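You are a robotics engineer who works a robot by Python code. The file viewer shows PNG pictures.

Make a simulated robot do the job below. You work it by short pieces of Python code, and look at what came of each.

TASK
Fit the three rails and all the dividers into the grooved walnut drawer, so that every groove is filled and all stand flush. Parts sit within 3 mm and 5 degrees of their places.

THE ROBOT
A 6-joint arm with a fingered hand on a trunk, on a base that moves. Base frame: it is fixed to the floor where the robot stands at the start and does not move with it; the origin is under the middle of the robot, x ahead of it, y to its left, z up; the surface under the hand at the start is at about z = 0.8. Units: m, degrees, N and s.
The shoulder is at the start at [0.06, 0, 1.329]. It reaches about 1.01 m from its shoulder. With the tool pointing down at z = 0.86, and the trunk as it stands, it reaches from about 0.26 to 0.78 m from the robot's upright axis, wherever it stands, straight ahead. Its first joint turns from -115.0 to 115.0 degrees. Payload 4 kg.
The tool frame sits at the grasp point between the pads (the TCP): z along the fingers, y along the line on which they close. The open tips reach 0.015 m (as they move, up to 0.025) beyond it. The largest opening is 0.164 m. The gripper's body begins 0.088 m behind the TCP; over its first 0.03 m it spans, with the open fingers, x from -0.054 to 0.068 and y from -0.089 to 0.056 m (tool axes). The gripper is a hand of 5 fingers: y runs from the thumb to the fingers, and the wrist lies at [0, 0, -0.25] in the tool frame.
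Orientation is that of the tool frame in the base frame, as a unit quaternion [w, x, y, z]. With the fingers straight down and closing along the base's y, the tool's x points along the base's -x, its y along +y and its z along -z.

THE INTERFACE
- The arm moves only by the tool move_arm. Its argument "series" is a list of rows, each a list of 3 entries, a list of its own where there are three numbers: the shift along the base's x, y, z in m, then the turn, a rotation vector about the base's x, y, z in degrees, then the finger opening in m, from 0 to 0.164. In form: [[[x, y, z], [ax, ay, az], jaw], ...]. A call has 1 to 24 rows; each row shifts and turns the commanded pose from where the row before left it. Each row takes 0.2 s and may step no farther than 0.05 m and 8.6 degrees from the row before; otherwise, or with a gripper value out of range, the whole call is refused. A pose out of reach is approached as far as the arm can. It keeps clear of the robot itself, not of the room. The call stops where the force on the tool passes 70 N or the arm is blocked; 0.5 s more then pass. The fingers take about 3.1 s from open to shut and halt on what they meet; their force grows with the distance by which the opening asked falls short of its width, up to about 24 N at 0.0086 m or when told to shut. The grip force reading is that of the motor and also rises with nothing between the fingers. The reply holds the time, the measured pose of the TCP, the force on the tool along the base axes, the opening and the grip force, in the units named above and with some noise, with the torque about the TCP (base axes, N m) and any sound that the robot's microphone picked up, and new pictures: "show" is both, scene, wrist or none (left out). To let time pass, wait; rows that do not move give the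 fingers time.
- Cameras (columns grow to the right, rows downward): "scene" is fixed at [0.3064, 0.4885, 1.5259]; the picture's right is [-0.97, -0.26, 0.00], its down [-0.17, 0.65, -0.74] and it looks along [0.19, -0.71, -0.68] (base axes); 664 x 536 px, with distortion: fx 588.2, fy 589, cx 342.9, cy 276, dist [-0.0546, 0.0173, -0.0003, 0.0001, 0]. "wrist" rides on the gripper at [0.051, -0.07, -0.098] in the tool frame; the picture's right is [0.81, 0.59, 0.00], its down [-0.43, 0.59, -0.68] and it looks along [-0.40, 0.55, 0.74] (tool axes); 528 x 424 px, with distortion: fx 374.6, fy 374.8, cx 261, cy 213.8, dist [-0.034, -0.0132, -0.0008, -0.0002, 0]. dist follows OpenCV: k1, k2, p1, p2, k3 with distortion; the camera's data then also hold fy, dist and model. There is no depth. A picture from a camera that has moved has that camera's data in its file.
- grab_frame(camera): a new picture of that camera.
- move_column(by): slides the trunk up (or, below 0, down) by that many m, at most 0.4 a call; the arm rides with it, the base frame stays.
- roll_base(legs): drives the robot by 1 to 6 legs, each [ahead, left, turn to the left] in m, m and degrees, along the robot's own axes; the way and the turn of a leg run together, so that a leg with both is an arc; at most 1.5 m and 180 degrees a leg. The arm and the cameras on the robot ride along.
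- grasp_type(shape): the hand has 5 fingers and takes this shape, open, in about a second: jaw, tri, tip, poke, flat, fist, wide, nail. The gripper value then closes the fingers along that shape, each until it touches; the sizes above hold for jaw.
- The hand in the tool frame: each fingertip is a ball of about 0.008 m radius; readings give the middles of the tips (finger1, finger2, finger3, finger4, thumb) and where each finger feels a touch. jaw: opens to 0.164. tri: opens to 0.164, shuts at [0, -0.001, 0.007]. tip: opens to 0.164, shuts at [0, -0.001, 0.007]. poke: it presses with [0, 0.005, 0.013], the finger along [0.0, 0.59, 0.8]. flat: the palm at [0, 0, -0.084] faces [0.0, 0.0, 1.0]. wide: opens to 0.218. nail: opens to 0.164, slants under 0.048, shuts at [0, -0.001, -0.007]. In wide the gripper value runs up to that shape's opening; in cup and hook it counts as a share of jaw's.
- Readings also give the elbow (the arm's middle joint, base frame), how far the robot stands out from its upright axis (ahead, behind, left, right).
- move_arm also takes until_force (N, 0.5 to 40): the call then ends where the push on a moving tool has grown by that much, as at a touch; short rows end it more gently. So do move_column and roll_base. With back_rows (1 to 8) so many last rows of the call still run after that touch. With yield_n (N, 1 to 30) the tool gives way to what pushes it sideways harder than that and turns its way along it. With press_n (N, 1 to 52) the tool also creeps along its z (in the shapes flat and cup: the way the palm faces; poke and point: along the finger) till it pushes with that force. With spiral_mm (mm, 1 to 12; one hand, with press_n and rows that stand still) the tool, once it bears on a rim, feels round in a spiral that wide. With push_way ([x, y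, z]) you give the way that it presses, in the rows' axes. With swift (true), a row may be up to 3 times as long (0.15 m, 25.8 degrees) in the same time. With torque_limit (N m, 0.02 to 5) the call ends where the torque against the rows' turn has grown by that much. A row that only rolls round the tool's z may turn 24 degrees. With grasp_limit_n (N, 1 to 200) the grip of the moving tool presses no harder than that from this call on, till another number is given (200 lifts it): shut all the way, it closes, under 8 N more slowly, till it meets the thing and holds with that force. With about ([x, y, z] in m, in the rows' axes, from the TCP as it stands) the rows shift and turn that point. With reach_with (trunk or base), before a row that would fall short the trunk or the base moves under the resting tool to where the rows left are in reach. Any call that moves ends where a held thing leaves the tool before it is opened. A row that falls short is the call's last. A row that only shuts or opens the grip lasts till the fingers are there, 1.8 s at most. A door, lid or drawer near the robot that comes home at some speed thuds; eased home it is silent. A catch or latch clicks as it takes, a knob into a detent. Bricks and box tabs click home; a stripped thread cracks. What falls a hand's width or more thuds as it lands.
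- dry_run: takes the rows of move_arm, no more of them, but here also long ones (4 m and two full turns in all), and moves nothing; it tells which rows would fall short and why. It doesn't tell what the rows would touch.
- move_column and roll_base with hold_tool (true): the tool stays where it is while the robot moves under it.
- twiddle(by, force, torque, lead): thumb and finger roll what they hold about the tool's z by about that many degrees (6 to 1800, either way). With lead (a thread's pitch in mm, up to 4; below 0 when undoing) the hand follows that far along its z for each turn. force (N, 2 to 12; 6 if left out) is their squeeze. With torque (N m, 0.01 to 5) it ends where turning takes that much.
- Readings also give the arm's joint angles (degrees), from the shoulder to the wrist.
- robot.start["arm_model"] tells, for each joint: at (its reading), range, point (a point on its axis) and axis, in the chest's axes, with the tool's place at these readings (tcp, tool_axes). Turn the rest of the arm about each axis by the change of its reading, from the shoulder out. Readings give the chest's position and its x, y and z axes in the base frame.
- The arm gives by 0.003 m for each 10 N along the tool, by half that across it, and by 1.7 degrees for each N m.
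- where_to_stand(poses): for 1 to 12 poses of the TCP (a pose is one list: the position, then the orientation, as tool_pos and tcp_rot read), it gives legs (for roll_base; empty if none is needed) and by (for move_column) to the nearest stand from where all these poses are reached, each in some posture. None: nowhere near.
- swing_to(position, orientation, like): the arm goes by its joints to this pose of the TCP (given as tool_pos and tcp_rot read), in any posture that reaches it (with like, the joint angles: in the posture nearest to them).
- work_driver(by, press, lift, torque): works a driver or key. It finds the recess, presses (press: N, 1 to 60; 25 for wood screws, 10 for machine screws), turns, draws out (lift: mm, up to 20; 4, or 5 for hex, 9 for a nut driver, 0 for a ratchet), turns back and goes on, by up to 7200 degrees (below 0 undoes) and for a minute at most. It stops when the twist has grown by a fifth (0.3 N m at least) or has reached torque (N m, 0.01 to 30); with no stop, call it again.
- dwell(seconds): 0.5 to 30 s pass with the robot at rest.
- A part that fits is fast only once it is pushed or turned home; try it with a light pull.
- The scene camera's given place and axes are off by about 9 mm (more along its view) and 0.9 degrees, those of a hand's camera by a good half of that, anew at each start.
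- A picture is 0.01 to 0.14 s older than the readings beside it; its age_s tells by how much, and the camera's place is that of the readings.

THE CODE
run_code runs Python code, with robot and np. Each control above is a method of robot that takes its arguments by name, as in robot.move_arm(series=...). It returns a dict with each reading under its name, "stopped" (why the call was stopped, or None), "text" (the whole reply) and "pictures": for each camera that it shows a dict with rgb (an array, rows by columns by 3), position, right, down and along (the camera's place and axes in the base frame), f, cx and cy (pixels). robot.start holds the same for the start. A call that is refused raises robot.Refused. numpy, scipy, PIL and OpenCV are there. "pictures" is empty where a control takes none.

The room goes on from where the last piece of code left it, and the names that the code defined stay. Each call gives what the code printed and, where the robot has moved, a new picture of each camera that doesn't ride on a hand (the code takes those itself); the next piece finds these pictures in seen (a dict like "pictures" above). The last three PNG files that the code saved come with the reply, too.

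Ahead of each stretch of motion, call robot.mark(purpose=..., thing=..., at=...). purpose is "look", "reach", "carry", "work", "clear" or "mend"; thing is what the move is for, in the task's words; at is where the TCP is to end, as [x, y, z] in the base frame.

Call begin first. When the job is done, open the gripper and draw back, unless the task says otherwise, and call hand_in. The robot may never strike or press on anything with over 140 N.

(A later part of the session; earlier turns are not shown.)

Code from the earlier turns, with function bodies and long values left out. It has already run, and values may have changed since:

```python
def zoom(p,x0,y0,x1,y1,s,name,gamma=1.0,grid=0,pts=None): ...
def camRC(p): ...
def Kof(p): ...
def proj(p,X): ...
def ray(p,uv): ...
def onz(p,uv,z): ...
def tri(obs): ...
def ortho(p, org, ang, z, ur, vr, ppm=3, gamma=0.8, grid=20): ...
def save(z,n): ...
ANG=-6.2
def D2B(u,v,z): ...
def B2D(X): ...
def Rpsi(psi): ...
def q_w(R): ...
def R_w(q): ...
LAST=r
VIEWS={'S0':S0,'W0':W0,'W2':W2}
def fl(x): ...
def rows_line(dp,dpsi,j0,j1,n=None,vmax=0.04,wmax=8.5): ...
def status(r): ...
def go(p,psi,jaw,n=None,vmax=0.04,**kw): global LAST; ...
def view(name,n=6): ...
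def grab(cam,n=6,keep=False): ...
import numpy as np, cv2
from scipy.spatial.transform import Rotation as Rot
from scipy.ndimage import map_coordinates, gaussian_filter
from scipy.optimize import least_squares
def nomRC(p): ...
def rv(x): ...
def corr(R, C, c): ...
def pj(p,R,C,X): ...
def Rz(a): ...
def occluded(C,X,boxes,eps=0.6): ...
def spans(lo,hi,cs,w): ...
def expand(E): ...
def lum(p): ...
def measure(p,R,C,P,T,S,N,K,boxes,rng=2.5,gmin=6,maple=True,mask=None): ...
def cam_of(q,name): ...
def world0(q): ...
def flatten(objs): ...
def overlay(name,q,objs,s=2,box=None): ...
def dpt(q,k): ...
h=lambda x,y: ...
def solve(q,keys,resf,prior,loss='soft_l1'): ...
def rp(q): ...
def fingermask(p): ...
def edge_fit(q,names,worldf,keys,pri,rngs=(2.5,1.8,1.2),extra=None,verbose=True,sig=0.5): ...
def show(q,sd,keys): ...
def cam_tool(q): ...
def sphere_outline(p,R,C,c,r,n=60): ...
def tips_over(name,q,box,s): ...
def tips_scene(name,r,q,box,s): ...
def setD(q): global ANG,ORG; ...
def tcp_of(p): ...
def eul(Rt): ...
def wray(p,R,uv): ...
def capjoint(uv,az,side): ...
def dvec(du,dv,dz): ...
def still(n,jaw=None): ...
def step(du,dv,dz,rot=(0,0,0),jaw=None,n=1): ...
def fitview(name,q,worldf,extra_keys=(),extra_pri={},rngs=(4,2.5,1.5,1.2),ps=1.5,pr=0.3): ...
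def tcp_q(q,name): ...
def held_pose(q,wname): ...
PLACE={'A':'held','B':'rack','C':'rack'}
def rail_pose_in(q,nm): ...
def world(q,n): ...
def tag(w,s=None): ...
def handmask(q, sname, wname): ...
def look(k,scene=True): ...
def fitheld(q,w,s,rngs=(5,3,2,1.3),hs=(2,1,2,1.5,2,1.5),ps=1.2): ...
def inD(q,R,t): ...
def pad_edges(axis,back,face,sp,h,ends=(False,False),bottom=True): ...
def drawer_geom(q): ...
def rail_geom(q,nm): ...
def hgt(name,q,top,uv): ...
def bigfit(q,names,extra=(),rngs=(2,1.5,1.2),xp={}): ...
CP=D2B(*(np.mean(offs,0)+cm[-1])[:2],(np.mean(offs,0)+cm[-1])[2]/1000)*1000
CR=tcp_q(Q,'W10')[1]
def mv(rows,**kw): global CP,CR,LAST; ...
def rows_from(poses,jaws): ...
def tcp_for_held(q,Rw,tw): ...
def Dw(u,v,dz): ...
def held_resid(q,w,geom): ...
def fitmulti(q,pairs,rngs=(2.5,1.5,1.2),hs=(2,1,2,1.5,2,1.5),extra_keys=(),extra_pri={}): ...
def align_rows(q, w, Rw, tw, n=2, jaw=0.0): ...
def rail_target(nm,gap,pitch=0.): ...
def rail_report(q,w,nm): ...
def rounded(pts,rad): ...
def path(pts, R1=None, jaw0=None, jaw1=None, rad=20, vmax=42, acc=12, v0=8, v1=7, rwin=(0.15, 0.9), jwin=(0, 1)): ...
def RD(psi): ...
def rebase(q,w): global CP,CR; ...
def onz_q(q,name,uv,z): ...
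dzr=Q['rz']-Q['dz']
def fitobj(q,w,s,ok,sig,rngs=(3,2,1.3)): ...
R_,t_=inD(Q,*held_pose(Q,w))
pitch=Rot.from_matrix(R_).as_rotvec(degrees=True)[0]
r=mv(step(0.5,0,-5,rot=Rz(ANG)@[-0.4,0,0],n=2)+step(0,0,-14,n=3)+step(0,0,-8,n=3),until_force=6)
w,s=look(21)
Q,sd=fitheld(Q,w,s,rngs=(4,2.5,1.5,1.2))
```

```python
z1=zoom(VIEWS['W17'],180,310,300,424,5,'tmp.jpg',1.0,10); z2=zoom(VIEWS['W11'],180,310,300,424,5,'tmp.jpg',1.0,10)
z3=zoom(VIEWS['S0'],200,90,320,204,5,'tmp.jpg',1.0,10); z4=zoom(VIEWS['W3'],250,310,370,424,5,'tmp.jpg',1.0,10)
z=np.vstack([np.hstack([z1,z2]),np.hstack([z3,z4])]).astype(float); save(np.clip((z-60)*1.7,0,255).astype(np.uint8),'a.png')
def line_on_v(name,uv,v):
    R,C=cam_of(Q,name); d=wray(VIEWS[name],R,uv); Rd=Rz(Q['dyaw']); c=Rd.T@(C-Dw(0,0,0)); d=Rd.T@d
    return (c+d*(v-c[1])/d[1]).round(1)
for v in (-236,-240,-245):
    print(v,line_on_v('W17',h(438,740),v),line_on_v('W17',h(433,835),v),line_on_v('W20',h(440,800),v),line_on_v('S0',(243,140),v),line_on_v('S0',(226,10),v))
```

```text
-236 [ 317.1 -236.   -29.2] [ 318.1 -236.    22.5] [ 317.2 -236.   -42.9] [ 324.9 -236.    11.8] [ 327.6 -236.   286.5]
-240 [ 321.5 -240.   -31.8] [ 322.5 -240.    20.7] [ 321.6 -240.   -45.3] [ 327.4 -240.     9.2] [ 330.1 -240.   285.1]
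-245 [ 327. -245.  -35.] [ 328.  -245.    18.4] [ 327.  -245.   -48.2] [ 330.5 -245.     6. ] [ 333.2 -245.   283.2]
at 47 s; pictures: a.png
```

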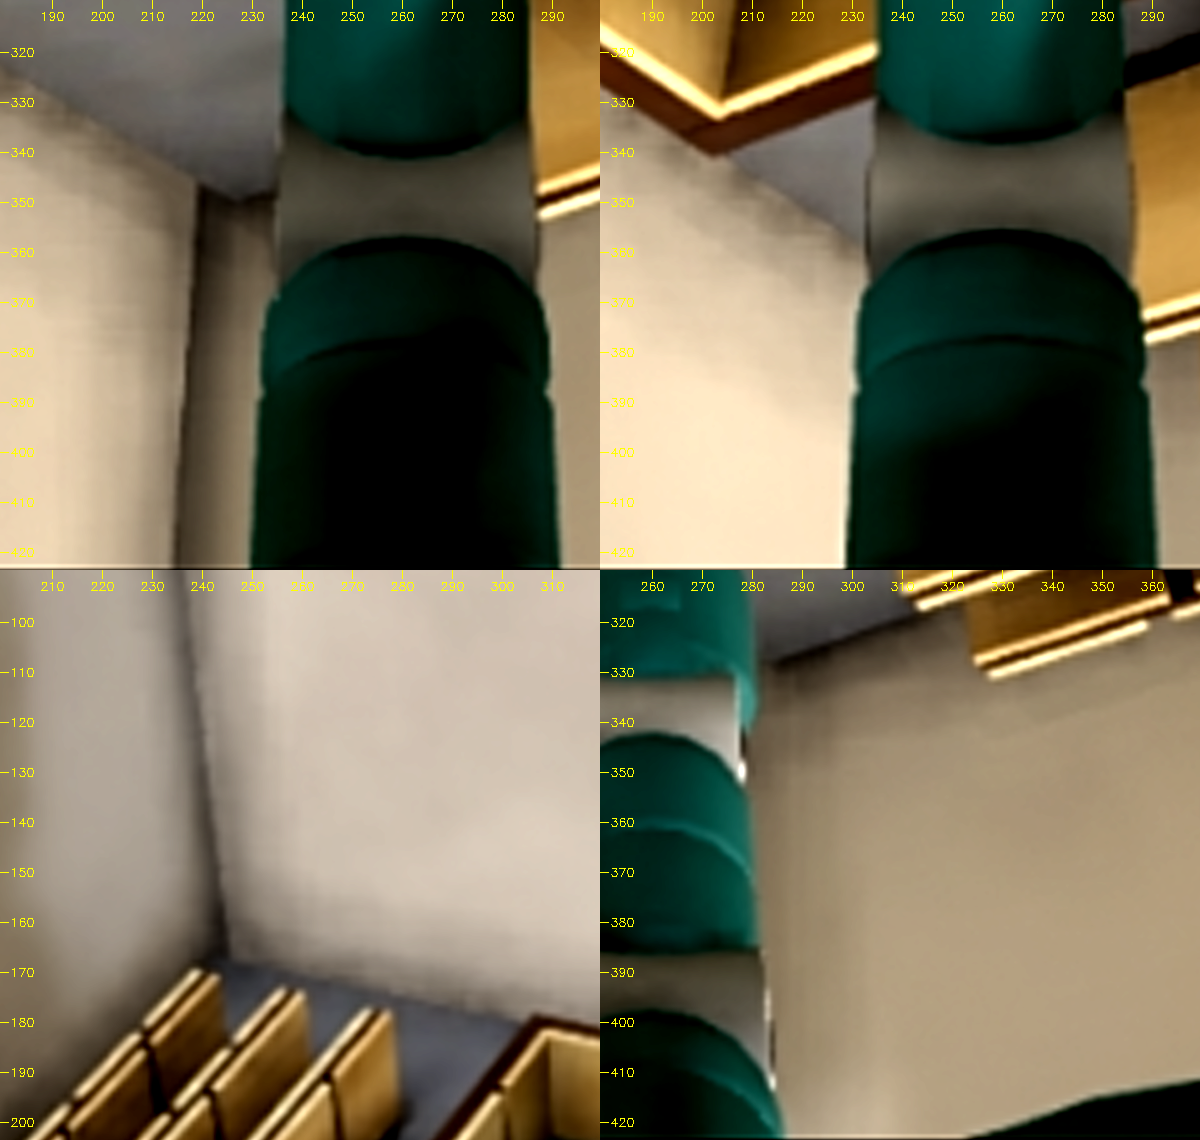

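```python
def edge_x(name,y,x0,x1,sign):
    L=gaussian_filter(VIEWS[name]['rgb'].mean(2),(2,0.6)); g=np.gradient(L[y])*sign; i=x0+np.argmax(g[x0:x1])
    return i+0.5*(g[i-1]-g[i+1])/(g[i-1]-2*g[i]+g[i+1]),g[i]
obs=[]
for y in range(356,420,8): obs.append(('W17',edge_x('W17',y,208,225,-1),y))
for y in range(356,420,8): obs.append(('W18',edge_x('W18',y,205,230,-1),y))
for y in range(394,421,8): obs.append(('W20',edge_x('W20',y,210,228,-1),y))
for y in range(10,160,12): obs.append(('S0',edge_x('S0',y,int(226+y*0.115)-4,int(226+y*0.115)+5,1),y))
A=[];b=[]
for n,(x,g),y in obs:
    p0=line_on_v(n,(x,y),-236); p1=line_on_v(n,(x,y),-266); k=(p1[0]-p0[0])/30; A.append([1,-k]); b.append(p0[0]); print(n,round(x,1),y,round(g,1),p0,round(k,2))
print(np.linalg.lstsq(np.array(A),np.array(b),rcond=None)[0])
```

```text
W17 218.2 356 15.4 [ 314.5 -236.   -45. ] 1.09
W17 217.9 364 18.2 [ 314.9 -236.   -35.3] 1.09
W17 217.2 372 19.7 [ 314.7 -236.   -25.7] 1.09
W17 216.6 380 19.7 [ 314.7 -236.   -16.5] 1.09
W17 216.2 388 21.9 [ 314.8 -236.    -7.5] 1.09
W17 215.4 396 17.7 [ 314.5 -236.     1.3] 1.09
W17 214.7 404 16.9 [ 314.3 -236.     9.9] 1.09
W17 214.2 412 16.5 [ 314.3 -236.    18.1] 1.09
W18 207.9 356 1.8 [ 289.7 -236.   -56.3] 0.99
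W18 222.2 364 10.7 [ 314.9 -236.   -57.4] 1.07
W18 221.6 372 15.2 [ 315.2 -236.   -47.8] 1.08
W18 220.5 380 14.4 [ 314.9 -236.   -38.1] 1.07
W18 219.7 388 15.7 [ 314.9 -236.   -28.9] 1.07
W18 218.9 396 15.3 [ 314.9 -236.   -20. ] 1.07
W18 218.1 404 17.1 [ 315.  -236.   -11.3] 1.08
W18 217.4 412 21.3 [ 315.2 -236.    -2.9] 1.08
W20 219.0 394 15.6 [ 315.  -236.   -48.5] 1.08
W20 218.3 402 16.7 [ 315.2 -236.   -39.8] 1.08
W20 217.6 410 19.1 [ 315.4 -236.   -31.4] 1.08
W20 216.6 418 19.9 [ 315.2 -236.   -23. ] 1.08
S0 226.8 10 14.4 [ 325.8 -236.   286.7] 0.62
S0 228.0 22 15.9 [ 326.4 -236.   264.4] 0.63
S0 229.5 34 13.1 [ 326.3 -236.   241.6] 0.62
S0 231.0 46 14.3 [ 326.2 -236.   218.1] 0.63
S0 232.5 58 13.2 [ 326.  -236.   194.1] 0.62
S0 234.0 70 12.9 [ 325.9 -236.   169.5] 0.63
S0 235.4 82 7.4 [ 326.1 -236.   144.2] 0.63
S0 237.3 94 7.5 [ 325.  -236.   118.3] 0.62
S0 238.7 106 7.7 [ 325.1 -236.    91.6] 0.62
S0 240.1 118 11.0 [ 325.4 -236.    64.1] 0.63
S0 241.2 130 10.8 [ 326.3 -236.    35.7] 0.62
S0 242.9 142 11.9 [ 325.8 -236.     6.7] 0.63
S0 244.2 154 10.4 [ 326.2 -236.   -23.3] 0.62
[341.4395  25.5748]
at 47 s; pictures: none, as the robot has not moved
```

```python
rebase(Q,'W21')
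robot.mark(purpose='clear',thing='rail in the back grooves',at=fl(Dw(65,7,35)/1000))
r=mv(still(1,0.021)); PLACE['B']='in'
uC=B2D(np.array([Q['Cx'],Q['Cy'],Q['rz']])/1000)[0]; print(uC)
RC=Rz(ANG)@rv([0,-10,0])@Rz(-ANG)@RD(-90)
PC=Dw(uC[0],uC[1],dzr-7.5)-RC@[0,-2.2,6]; print(B2D(PC/1000))
robot.mark(purpose='reach',thing='rail (last one, by the wall)',at=fl(PC/1000))
rows=path([CP+[0,0,38],Dw(278,0,38),PC+Rz(ANG)@[-1.5,0,19]],RC,rad=(22,22),rwin=(0.2,0.7))
print(robot.dry_run(series=rows+step(1.5,0,-19)+step(0,0,40))['text'])
r=mv(rows+still(2)); w,s=look(22)
BPK=['Bp%d'%i for i in range(6)]
Q=fitobj(Q,w,s,BPK,[1,1,1,.3,1,.3],rngs=(4,2.5,1.3)); t,Rt=tcp_q(Q,w); print(B2D(t/1000),eul(Rt),'cmd',B2D(CP/1000))
save(overlay(w,Q,world(Q,w)),'a.png'); save(overlay(s,Q,world(Q,s),4,(125,80,440,330)),'b.png')
```

```text
t 48.6 stop None D [ 63.52   7.12 863.4 ] rot [-96.34  -0.79   1.91] F [0.9, 0.0, 0.2] M [-0.01, 0.04, 0.01] gap 0.0203 gf 0.1 q [25.5, 56.3, 0.0, 107.4, -4.9, 17.6, -14.3]
[286.7528   0.0178 856.472 ]
[[287.8775   0.0178 855.2629]]
every row is in reach
fingertips at the last pose, as now bent (base frame): [[0.78, -0.224, 0.892], [0.818, -0.324, 0.89], [0.816, -0.344, 0.889], [0.756, -0.434, 0.892], [0.786, -0.331, 0.884]]
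t 51.1 stop None D [285.48   1.64 872.7 ] rot [-96.5   -1.05  -9.85] F [0.4, -0.4, 0.1] M [-0.02, 0.0, 0.02] gap 0.0198 gf 0.1 q [21.5, 70.6, 0.0, 70.1, 5.6, 29.7, -19.5]
W22 110 mad 0.322; S22 1173 mad 0.112; 
W22_0=0.72(0.10)  W22_1=-0.86(0.06)  W22_2=-0.68(0.11)  W22_3=0.01(0.09)  W22_4=0.00(0.14)  W22_5=0.07(0.08)  Bp0=0.13(0.34)  Bp1=-0.13(0.70)  Bp2=-0.11(0.61)  Bp3=0.05(0.11)  Bp4=0.13(0.33)  Bp5=0.17(0.07)
[[285.6377  -0.1781 873.7213]] [  9.8223   0.265  -96.3366] cmd [[286.3775   0.0178 874.2629]]
at 51 s; pictures: scene, a.png, b.png
```

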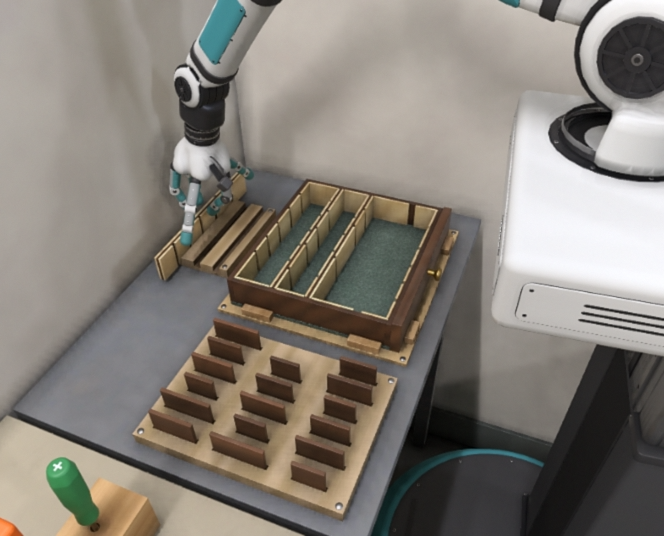

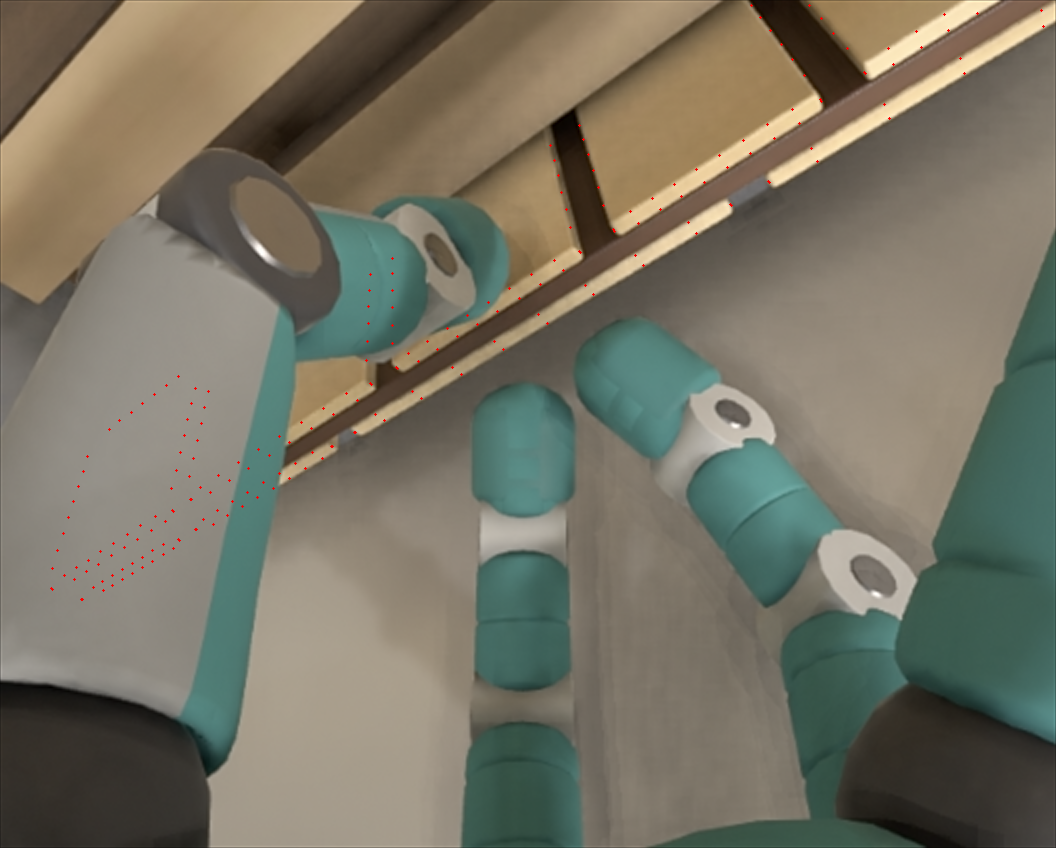

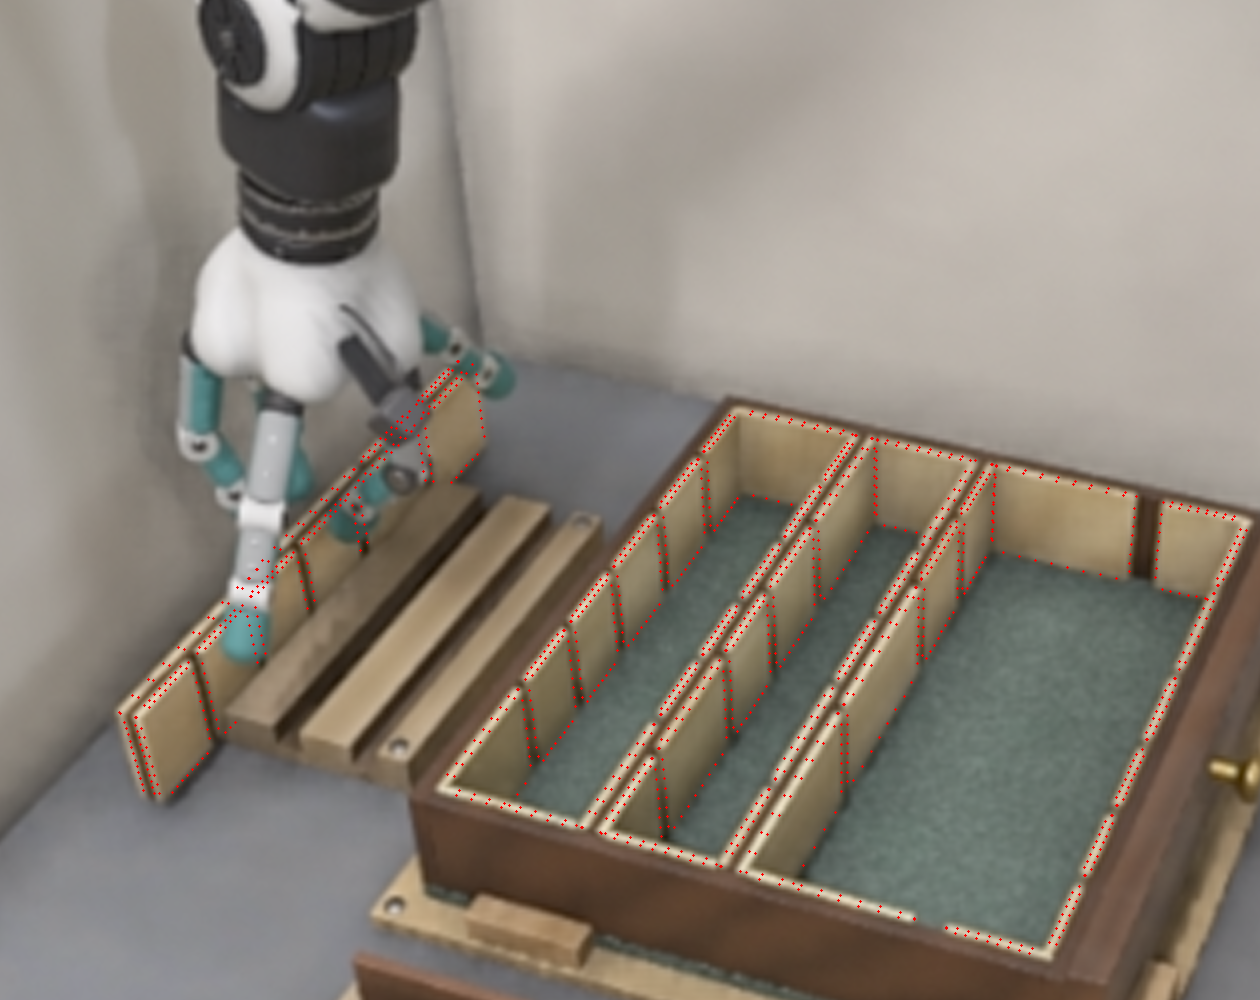

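```python
dd=Rz(ANG).T@(PC-t); print(dd)
r=mv(step(dd[0]-0.4,dd[1],-3)+step(0,0,dd[2]+3,n=4)+still(1),until_force=3)
assert r['stopped'] is None
r=mv(still(1,0.0),grasp_limit_n=12); print(r['fingertips'],r.get('touch'))
PLACE['C']='held'; w,s=look(23)
t,Rt=tcp_of(VIEWS[w]); ht=Rt.T@(np.array([Q['Cx'],Q['Cy'],Q['rz']])-t); print(ht)
Q.update(ht0=ht[0],ht1=ht[1],ht2=ht[2],hr0=0,hr1=8,hr2=0)
Q,sd=fitheld(Q,w,s,rngs=(8,5,3,1.5),hs=(2,2,2,1,4,1))
save(overlay(w,Q,world(Q,w)),'a.png'); save(overlay(s,Q,world(Q,s),7,(135,130,285,300)),'b.png')
```

```text
[  2.2397   0.1959 -18.4584]
t 52.6 stop None D [287.44   1.25 855.6 ] rot [-96.5   -1.05  -9.85] F [0.7, -0.3, 0.1] M [0.01, 0.01, 0.03] gap 0.0198 gf 0.1 q [21.4, 73.2, 0.0, 67.9, 5.7, 29.3, -19.5]
t 53.9 stop None D [287.35   1.14 855.3 ] rot [-96.5   -1.05  -9.85] F [-1.3, -0.1, -0.1] M [-0.01, 0.01, -0.01] gap 0.0103 gf 12.3 q [21.4, 73.3, 0.0, 67.9, 5.6, 29.3, -19.5]
[[0.1038, -0.0336, -0.003], [0.0079, 0.0101, 0.0065], [-0.007, 0.0095, 0.006], [-0.1032, -0.0346, -0.0033], [0.0, -0.0131, 0.0054]] [None, [0.0063, 0.0051, 0.0063], [-0.0065, 0.006, 0.0057], None, [-0.0001, -0.0082, 0.0064]]
[-0.0497 -1.2672 -0.7181]
W23 103 mad 0.431; S23 1174 mad 0.115; 
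W23_0=-1.14(0.54)  W23_1=-0.31(0.79)  W23_2=-1.02(0.69)  W23_3=0.06(0.13)  W23_4=0.05(0.19)  W23_5=0.09(0.13)  ht0=-0.14(0.04)  ht1=-0.67(0.07)  ht2=-1.76(0.10)  hr0=-0.31(0.11)  hr1=7.50(0.26)  hr2=0.11(0.09)
at 54 s; pictures: scene, a.png, b.png
```

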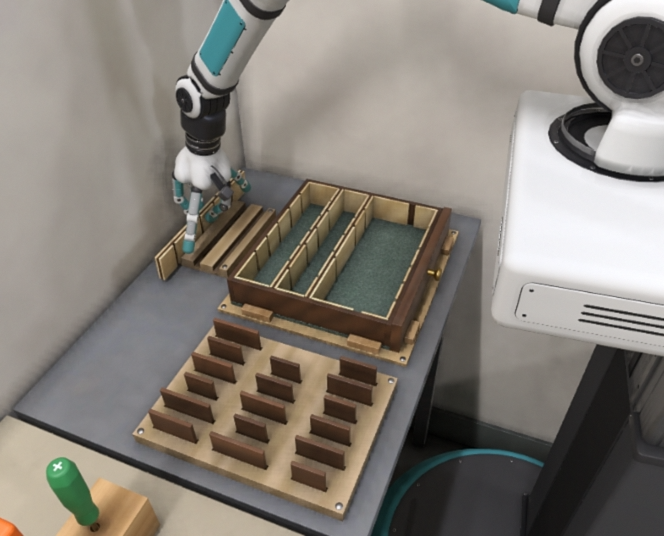

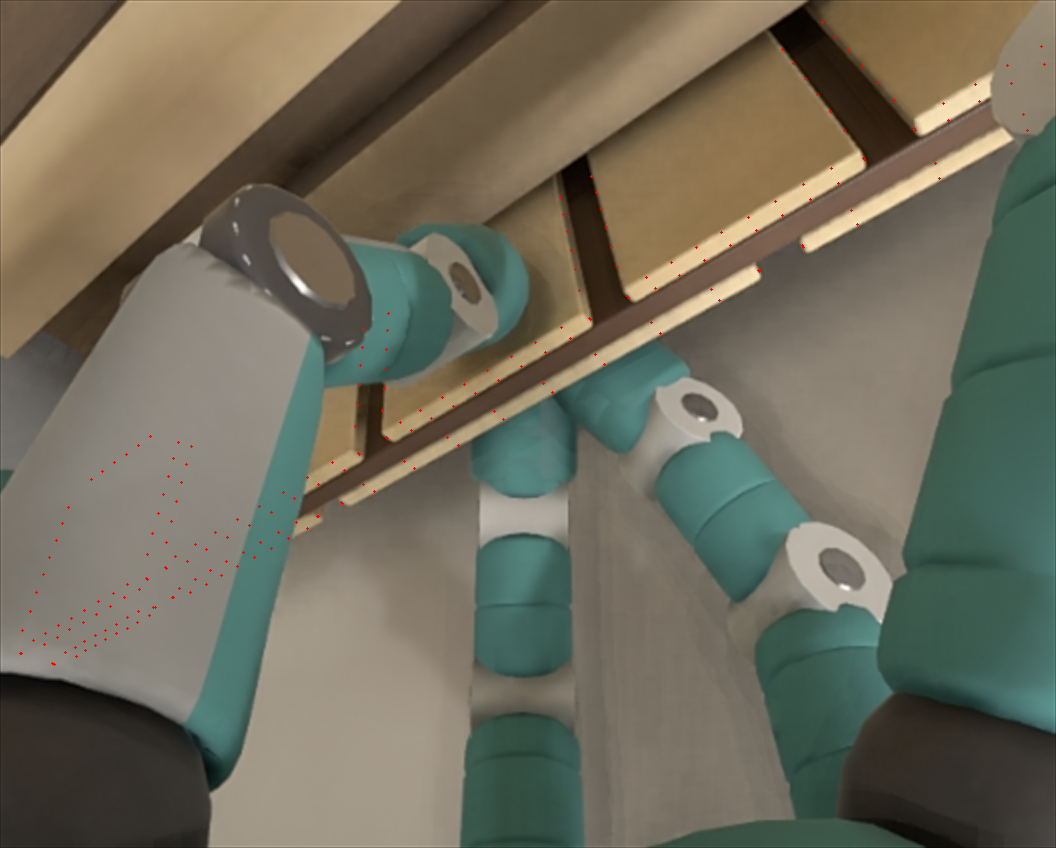

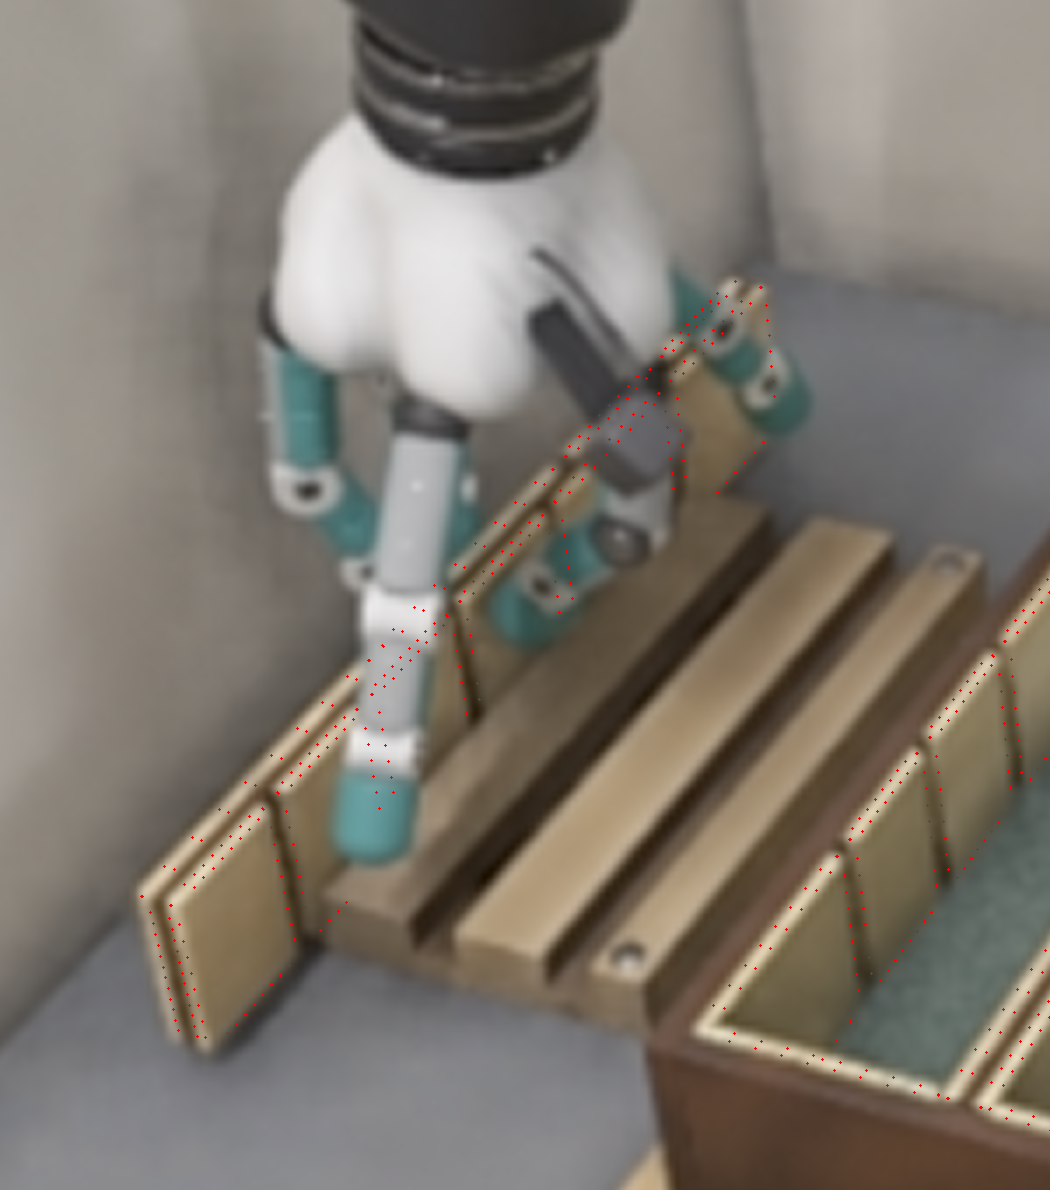

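```python
robot.mark(purpose='carry',thing='rail (last one) to the front grooves',at=fl(Dw(Q['ur0']+2.5,0,0)/1000))
rebase(Q,'W23')
rows=path([CP+Rz(ANG)@[-2,0,28],CP+Rz(ANG)@[-12,0,76],CP+Rz(ANG)@[-60,0,80]],Rz(ANG)@rv([0,6,0])@Rz(-ANG)@CR,rad=(10,20),vmax=25,acc=3,v0=4,v1=12,rwin=(0.6,1.0)); print(len(rows))
r=mv(rows); print(r['fingertips'],r.get('touch')); w,s=look(24)
best=None
for h1 in (-2,1,4,7):
    qq=dict(Q); qq.update(hr1=h1,ht1=-2+0.15*h1)
    qq,sd=fitheld(qq,w,s,rngs=(6,4,2.5,1.5),hs=(2,2,2,1,4,1))
save(overlay(w,qq,world(qq,w)),'a.png'); save(overlay(s,qq,world(qq,s),6,(150,100,330,290)),'b.png')
```

```text
10
t 56.4 stop None D [226.42   0.92 934.  ] rot [-96.56  -0.31  -3.96] F [-0.1, 0.2, -1.5] M [0.02, -0.01, -0.01] gap 0.0103 gf 12.1 q [22.2, 58.4, 0.0, 83.7, 2.3, 34.0, -17.4]
[[0.091, -0.0302, 0.0048], [0.0064, 0.0092, 0.0063], [-0.007, 0.0095, 0.006], [-0.0891, -0.0293, 0.0043], [0.0001, -0.0128, 0.0074]] [None, [0.0057, 0.0039, 0.006], [-0.0061, 0.005, 0.0057], None, [-0.0001, -0.0082, 0.007]]
W24 120 mad 0.378; S24 1170 mad 0.115; 
W24_0=1.50(0.51)  W24_1=-0.62(0.85)  W24_2=1.10(0.66)  W24_3=0.01(0.14)  W24_4=0.03(0.19)  W24_5=0.17(0.11)  ht0=-0.15(0.04)  ht1=-1.93(0.06)  ht2=-1.70(0.10)  hr0=-0.10(0.10)  hr1=3.55(0.09)  hr2=0.74(0.08)
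W24 120 mad 0.37; S24 1171 mad 0.115; 
W24_0=1.48(0.50)  W24_1=-0.58(0.85)  W24_2=1.10(0.66)  W24_3=-0.00(0.14)  W24_4=0.03(0.19)  W24_5=0.16(0.11)  ht0=-0.15(0.04)  ht1=-1.95(0.06)  ht2=-1.72(0.10)  hr0=-0.08(0.10)  hr1=3.54(0.08)  hr2=0.75(0.07)
W24 121 mad 0.363; S24 1170 mad 0.116; 
W24_0=1.48(0.50)  W24_1=-0.54(0.85)  W24_2=1.10(0.66)  W24_3=-0.01(0.14)  W24_4=0.04(0.19)  W24_5=0.15(0.11)  ht0=-0.15(0.04)  ht1=-1.96(0.06)  ht2=-1.74(0.09)  hr0=-0.05(0.10)  hr1=3.54(0.08)  hr2=0.77(0.07)
W24 120 mad 0.349; S24 1170 mad 0.115; 
W24_0=1.47(0.50)  W24_1=-0.48(0.85)  W24_2=1.10(0.66)  W24_3=-0.03(0.14)  W24_4=0.04(0.19)  W24_5=0.14(0.11)  ht0=-0.15(0.04)  ht1=-1.98(0.06)  ht2=-1.78(0.09)  hr0=-0.01(0.10)  hr1=3.53(0.08)  hr2=0.80(0.07)
at 56 s; pictures: scene, a.png, b.png
```

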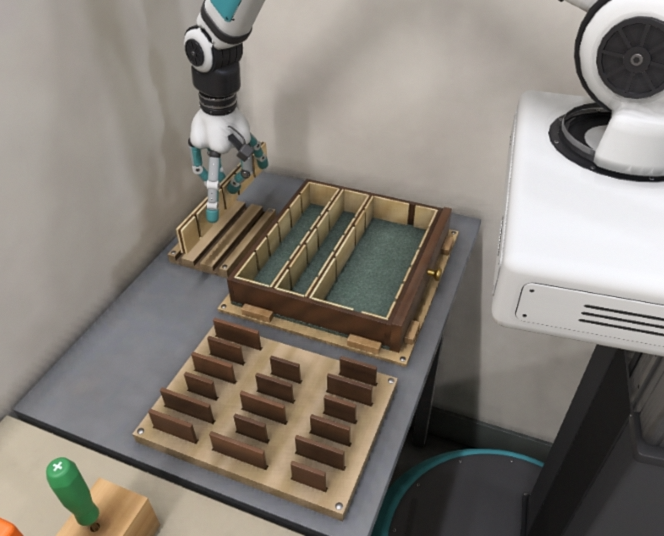

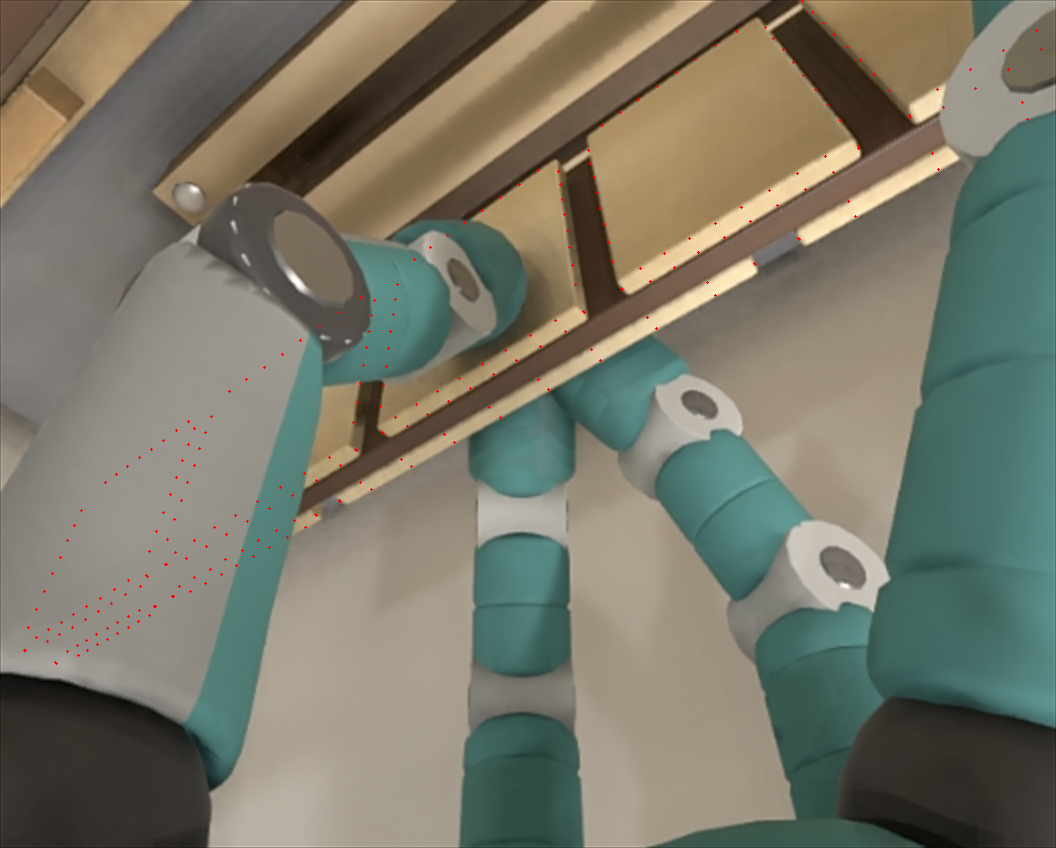

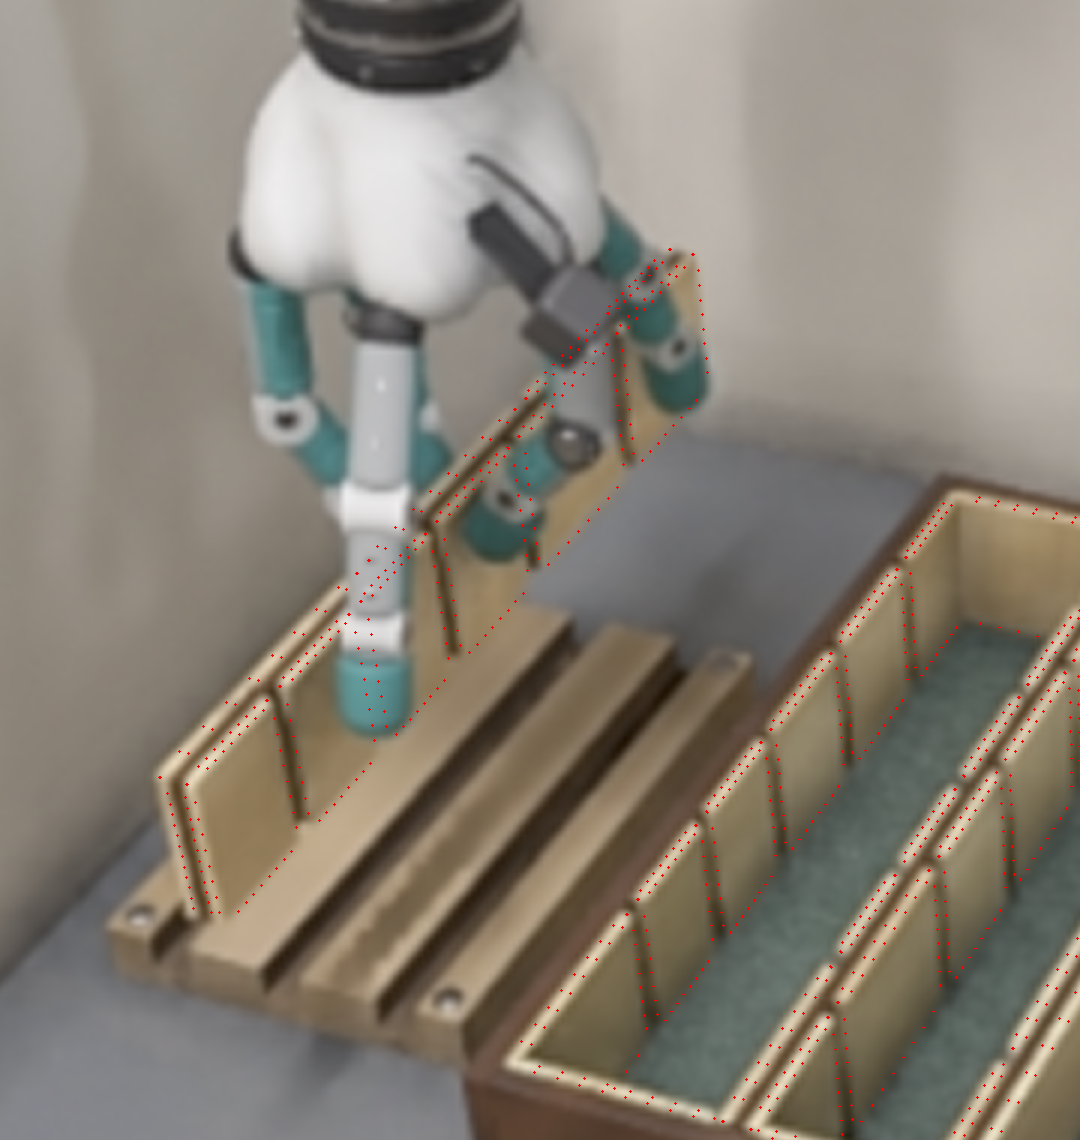

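```python
Q=qq; Q.update(hr1=3.0); rebase(Q,'W24')
Pt,Rt=tcp_for_held(Q,*rail_target('C',8,-0.2)); Pt=Pt-Rz(ANG)@[1.2,0.3,1.5]
rows=path([np.r_[Pt[:2],CP[2]-2],Pt],Rt,rad=12,vmax=40,acc=9,v0=12,v1=4,rwin=(0.0,0.8)); print(len(rows))
r=mv(rows+still(2)); w,s=look(25)
Q,sd=fitheld(Q,w,s,rngs=(6,4,2.5,1.5,1.2)); rail_report(Q,w,'C')
save(overlay(w,Q,world(Q,w)),'a.png'); save(overlay(s,Q,world(Q,s),6,(290,150,460,330)),'b.png')
```

```text
12
t 59.6 stop None D [-76.79   0.67 929.3 ] rot [-97.04  -0.59  -2.97] F [-0.9, 0.8, -0.8] M [0.02, -0.01, -0.01] gap 0.0097 gf 11.9 q [36.8, 38.8, 0.0, 136.6, 34.8, 2.2, -64.4]
W25 459 mad 0.204; S25 924 mad 0.106; 
W25_0=-1.01(0.07)  W25_1=-0.26(0.09)  W25_2=2.11(0.11)  W25_3=0.01(0.03)  W25_4=-0.05(0.04)  W25_5=-0.07(0.02)  ht0=-0.10(0.04)  ht1=-2.46(0.06)  ht2=-1.59(0.09)  hr0=-0.48(0.08)  hr1=2.64(0.14)  hr2=0.98(0.06)
rot [-0.73 -0.3   0.13] bottom ends rel. to groove/rim: +v [ 4.05 -0.53 14.96] -v [ 4.74 -0.5  18.86]
   cmd [-82.68  -0.01 919.11] [  3.    -0.17 -96.94] seen [-76.87   0.18 929.73] [  2.95  -0.23 -96.98]
at 60 s; pictures: scene, a.png, b.png
```

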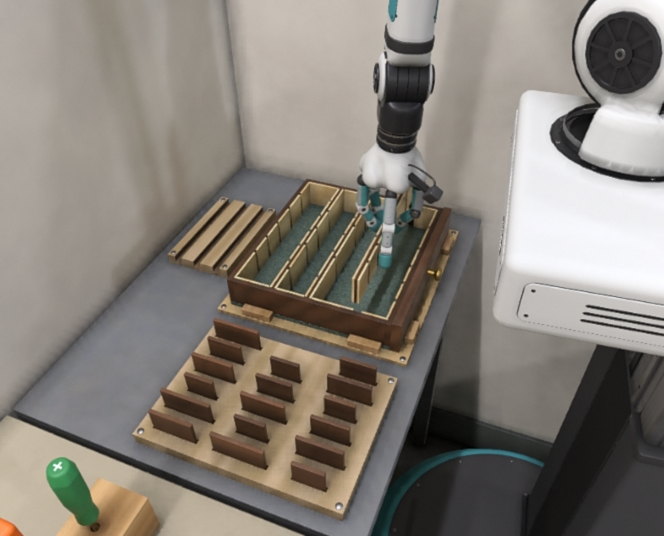

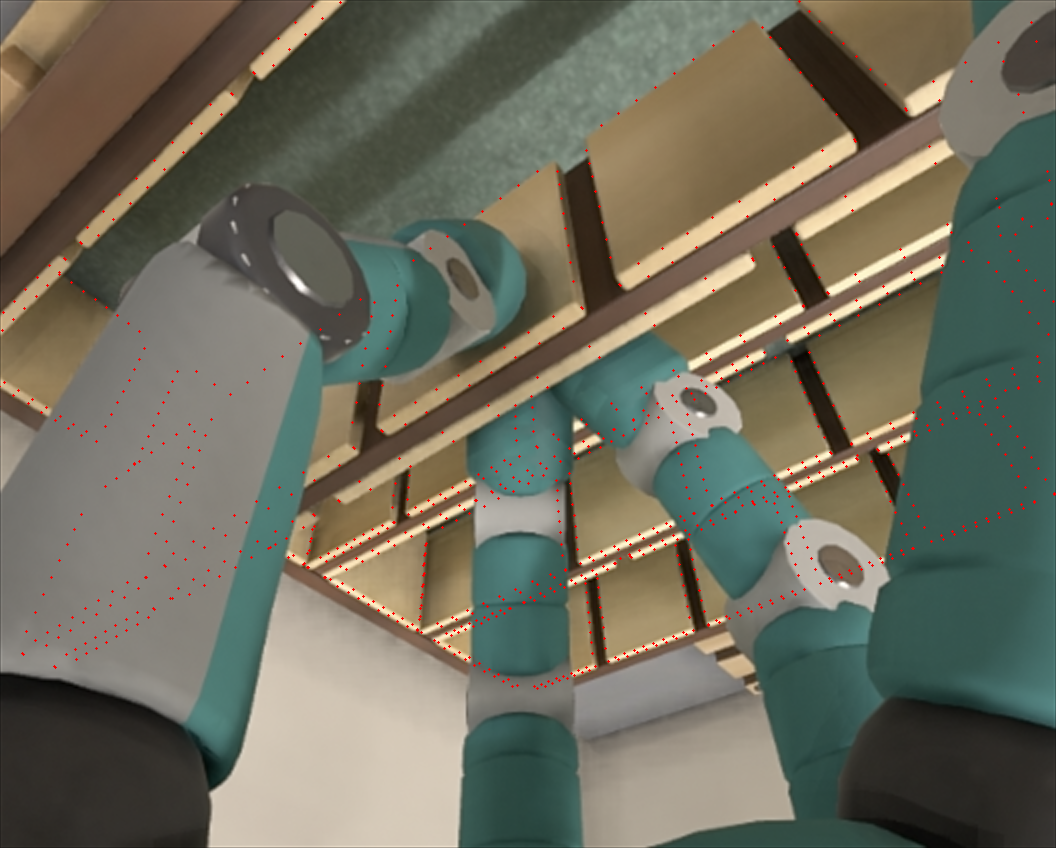

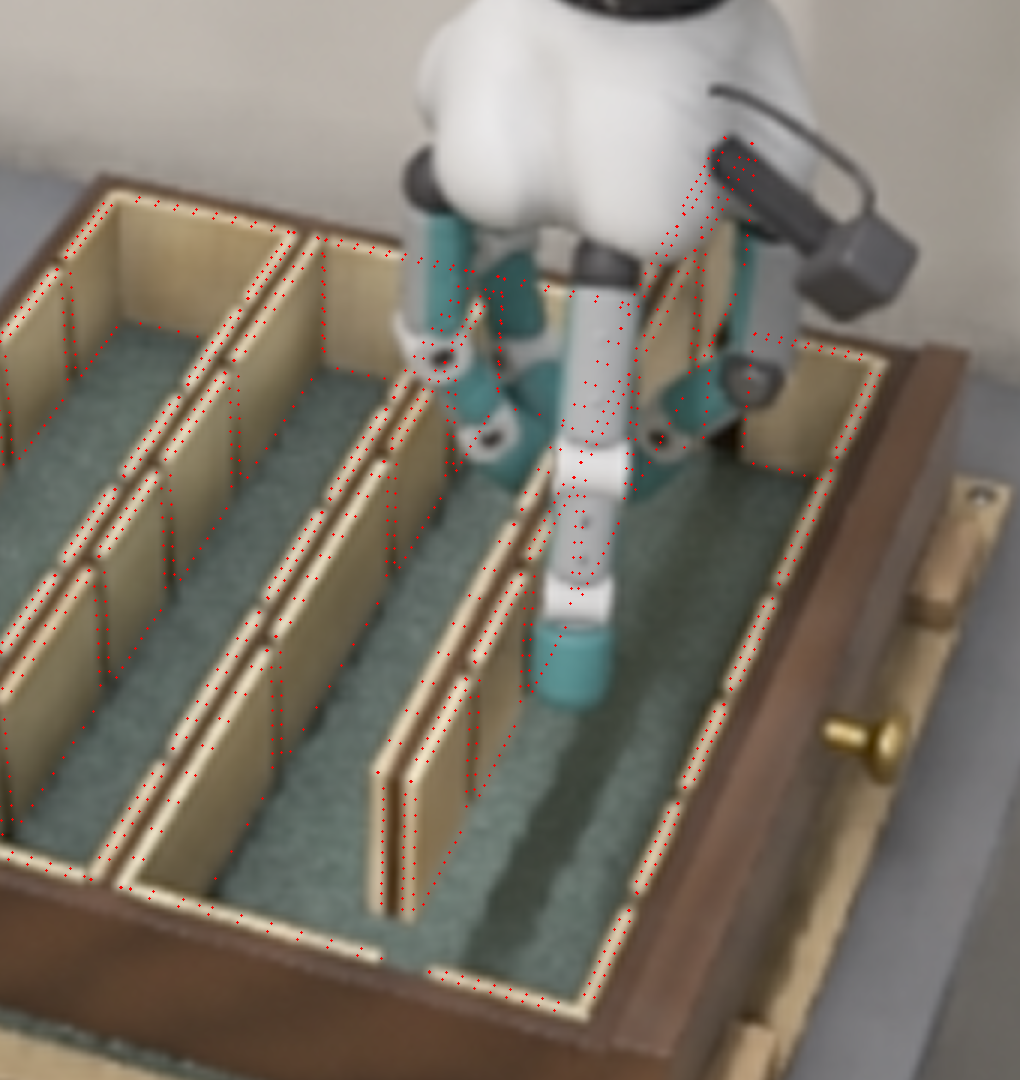

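```python
print(LAST['text'])
AM=robot.start['arm_model']
def fk(qd):
    R=np.eye(3); t=np.zeros(3)
    for i in range(7):
        ax=np.array(AM['axis'][i]); 
        if not ax.any(): continue
        r_=rv(ax/np.linalg.norm(ax)*(qd[i]-AM['at'][i])); p=np.array(AM['point'][i])
        t=R@(p-r_@p)+t; R=R@r_
    return R@np.array(AM['tcp'])+t
def planar(r,z,ch):
    f=lambda x:(fk([0,x[0],0,x[1],0,180-x[0]-x[1],0])+[0,0,ch])[[0,2]]-[r,z]
    x=least_squares(f,[45,110]).x; return x.round(0),round(180-x.sum())
for bx,ch in ((0.11,1.329),(0.0,1.329),(0.0,1.229),(-0.02,1.229)):
    print(bx,ch,[(round(np.hypot(x-bx,y+0.098),2),planar(np.hypot(x-bx,y+0.098),z,ch)) for x,y,z in ((0.419,-0.183,0.865),(0.427,-0.05,0.855),(0.427,-0.05,0.935),(0.435,-0.294,0.865),(0.604,-0.42,0.865))])
```

```text
time: 59.6
tool_pos: [0.4404, -0.2938, 0.9293]
tcp_rot: [0.021, 0.749, 0.662, 0.016]
force: [-0.9, 0.8, -0.8]
moment: [0.02, -0.01, -0.01]
finger_gap: 0.0097
grip_force: 11.9
shape: tri
fingertips: [[0.091, -0.0302, 0.0048], [0.0072, 0.0092, 0.007], [-0.007, 0.0085, 0.0054], [-0.0891, -0.0293, 0.0043], [0.0004, -0.0137, 0.0068]]
touch: [-, [0.0074, 0.0039, 0.0061], [-0.0071, 0.004, 0.0061], -, [-0.0005, -0.0094, 0.0071]]
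joint angles: [36.8, 38.8, 0.0, 136.6, 34.8, 2.2, -64.4]
elbow: [0.3705, -0.2491, 1.5807]
out of reach, approached as far as the arm can: row 11 (row 11: the arm can't take that pose from this posture; short by 0.006 m and 0.0 degrees)
joints allow a turn about the tool's z of: [270.0, -120.0]
trunk travel left (down, up): [-0.857, 0.133]
robot x, y, heading: [0.1059, -0.0965, -0.1]
stands out: [0.385, 0.339, 0.314, 0.314]
chest position: [0.1094, -0.0984, 1.3284]
chest axes: [[1.0, 0.0015, -0.001], [-0.0015, 1.0, 0.0002], [0.001, -0.0002, 1.0]]
0.11 1.329 [(np.float64(0.32), (array([ 51., 140.]), -11)), (np.float64(0.32), (array([ 53., 139.]), -12)), (np.float64(0.32), (array([ 36., 146.]), -3)), (np.float64(0.38), (array([ 51., 131.]), -3)), (np.float64(0.59), (array([61., 95.]), 24))]
0.0 1.329 [(np.float64(0.43), (array([ 52., 124.]), 4)), (np.float64(0.43), (array([ 54., 123.]), 3)), (np.float64(0.43), (array([ 40., 129.]), 11)), (np.float64(0.48), (array([ 54., 116.]), 10)), (np.float64(0.68), (array([71., 71.]), 38))]
0.0 1.229 [(np.float64(0.43), (array([ 35., 131.]), 14)), (np.float64(0.43), (array([ 37., 130.]), 13)), (np.float64(0.43), (array([ 23., 134.]), 24)), (np.float64(0.48), (array([ 38., 123.]), 19)), (np.float64(0.68), (array([58., 79.]), 43))]
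-0.02 1.229 [(np.float64(0.45), (array([ 36., 128.]), 16)), (np.float64(0.45), (array([ 38., 127.]), 15)), (np.float64(0.45), (array([ 25., 130.]), 25)), (np.float64(0.5), (array([ 39., 120.]), 21)), (np.float64(0.7), (array([61., 74.]), 46))]
at 60 s; pictures: none, as the robot has not moved
```

```python
robot.mark(purpose='carry',thing='rail (last one) to the front grooves',at=fl(Dw(Q['ur0']+2.5,0,0)/1000))
r=robot.move_column(by=-0.10,hold_tool=True); LAST=r; status(r)
assert r['stopped'] is None and r['tool_pos'][2]>0.921
r=robot.roll_base(legs=[[-0.11,0.0,0.0]],hold_tool=True); LAST=r; status(r); print(r['robot x, y, heading'],r['chest position'])
w,s=look(26)
Q,sd=fitheld(Q,w,s,rngs=(6,4,2.5,1.5,1.2),ps=2); rebase(Q,w); rail_report(Q,w,'C')
save(overlay(w,Q,world(Q,w)),'a.png'); save(overlay(s,Q,world(Q,s),6,(290,150,460,330)),'b.png')
```

```text
t 61.9 stop None D [-76.85   1.17 929.3 ] rot [-96.88  -0.6   -3.29] F [-0.1, 0.0, -1.0] M [0.02, -0.01, -0.02] gap 0.0087 gf 12.3 q [36.9, 19.7, 0.0, 141.7, 5.5, 15.8, -35.1]
t 64.8 stop None D [-74.22   1.05 928.2 ] rot [-96.88  -0.52  -3.22] F [0.2, 0.0, -0.7] M [0.0, -0.03, 0.02] gap 0.0091 gf 12.0 q [27.8, 28.0, 0.0, 125.5, 2.5, 23.3, -23.0]
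[0.0007, -0.0972, -0.2] [0.0019, -0.0991, 1.2296]
W26 466 mad 0.219; S26 939 mad 0.111; 
W26_0=-0.26(0.07)  W26_1=-0.48(0.09)  W26_2=0.26(0.11)  W26_3=-0.06(0.03)  W26_4=-0.02(0.04)  W26_5=0.02(0.02)  ht0=-0.21(0.04)  ht1=-1.83(0.06)  ht2=-1.39(0.09)  hr0=-0.06(0.08)  hr1=3.50(0.13)  hr2=1.00(0.06)
rot [-0.26  0.27  0.21] bottom ends rel. to groove/rim: +v [ 6.39  0.18 15.4 ] -v [ 7.49  0.18 16.8 ]
   cmd [-74.47   0.59 929.1 ] [  3.24  -0.18 -96.93] seen [-74.47   0.59 929.1 ] [  3.24  -0.18 -96.93]
at 65 s; pictures: scene, a.png, b.png
```

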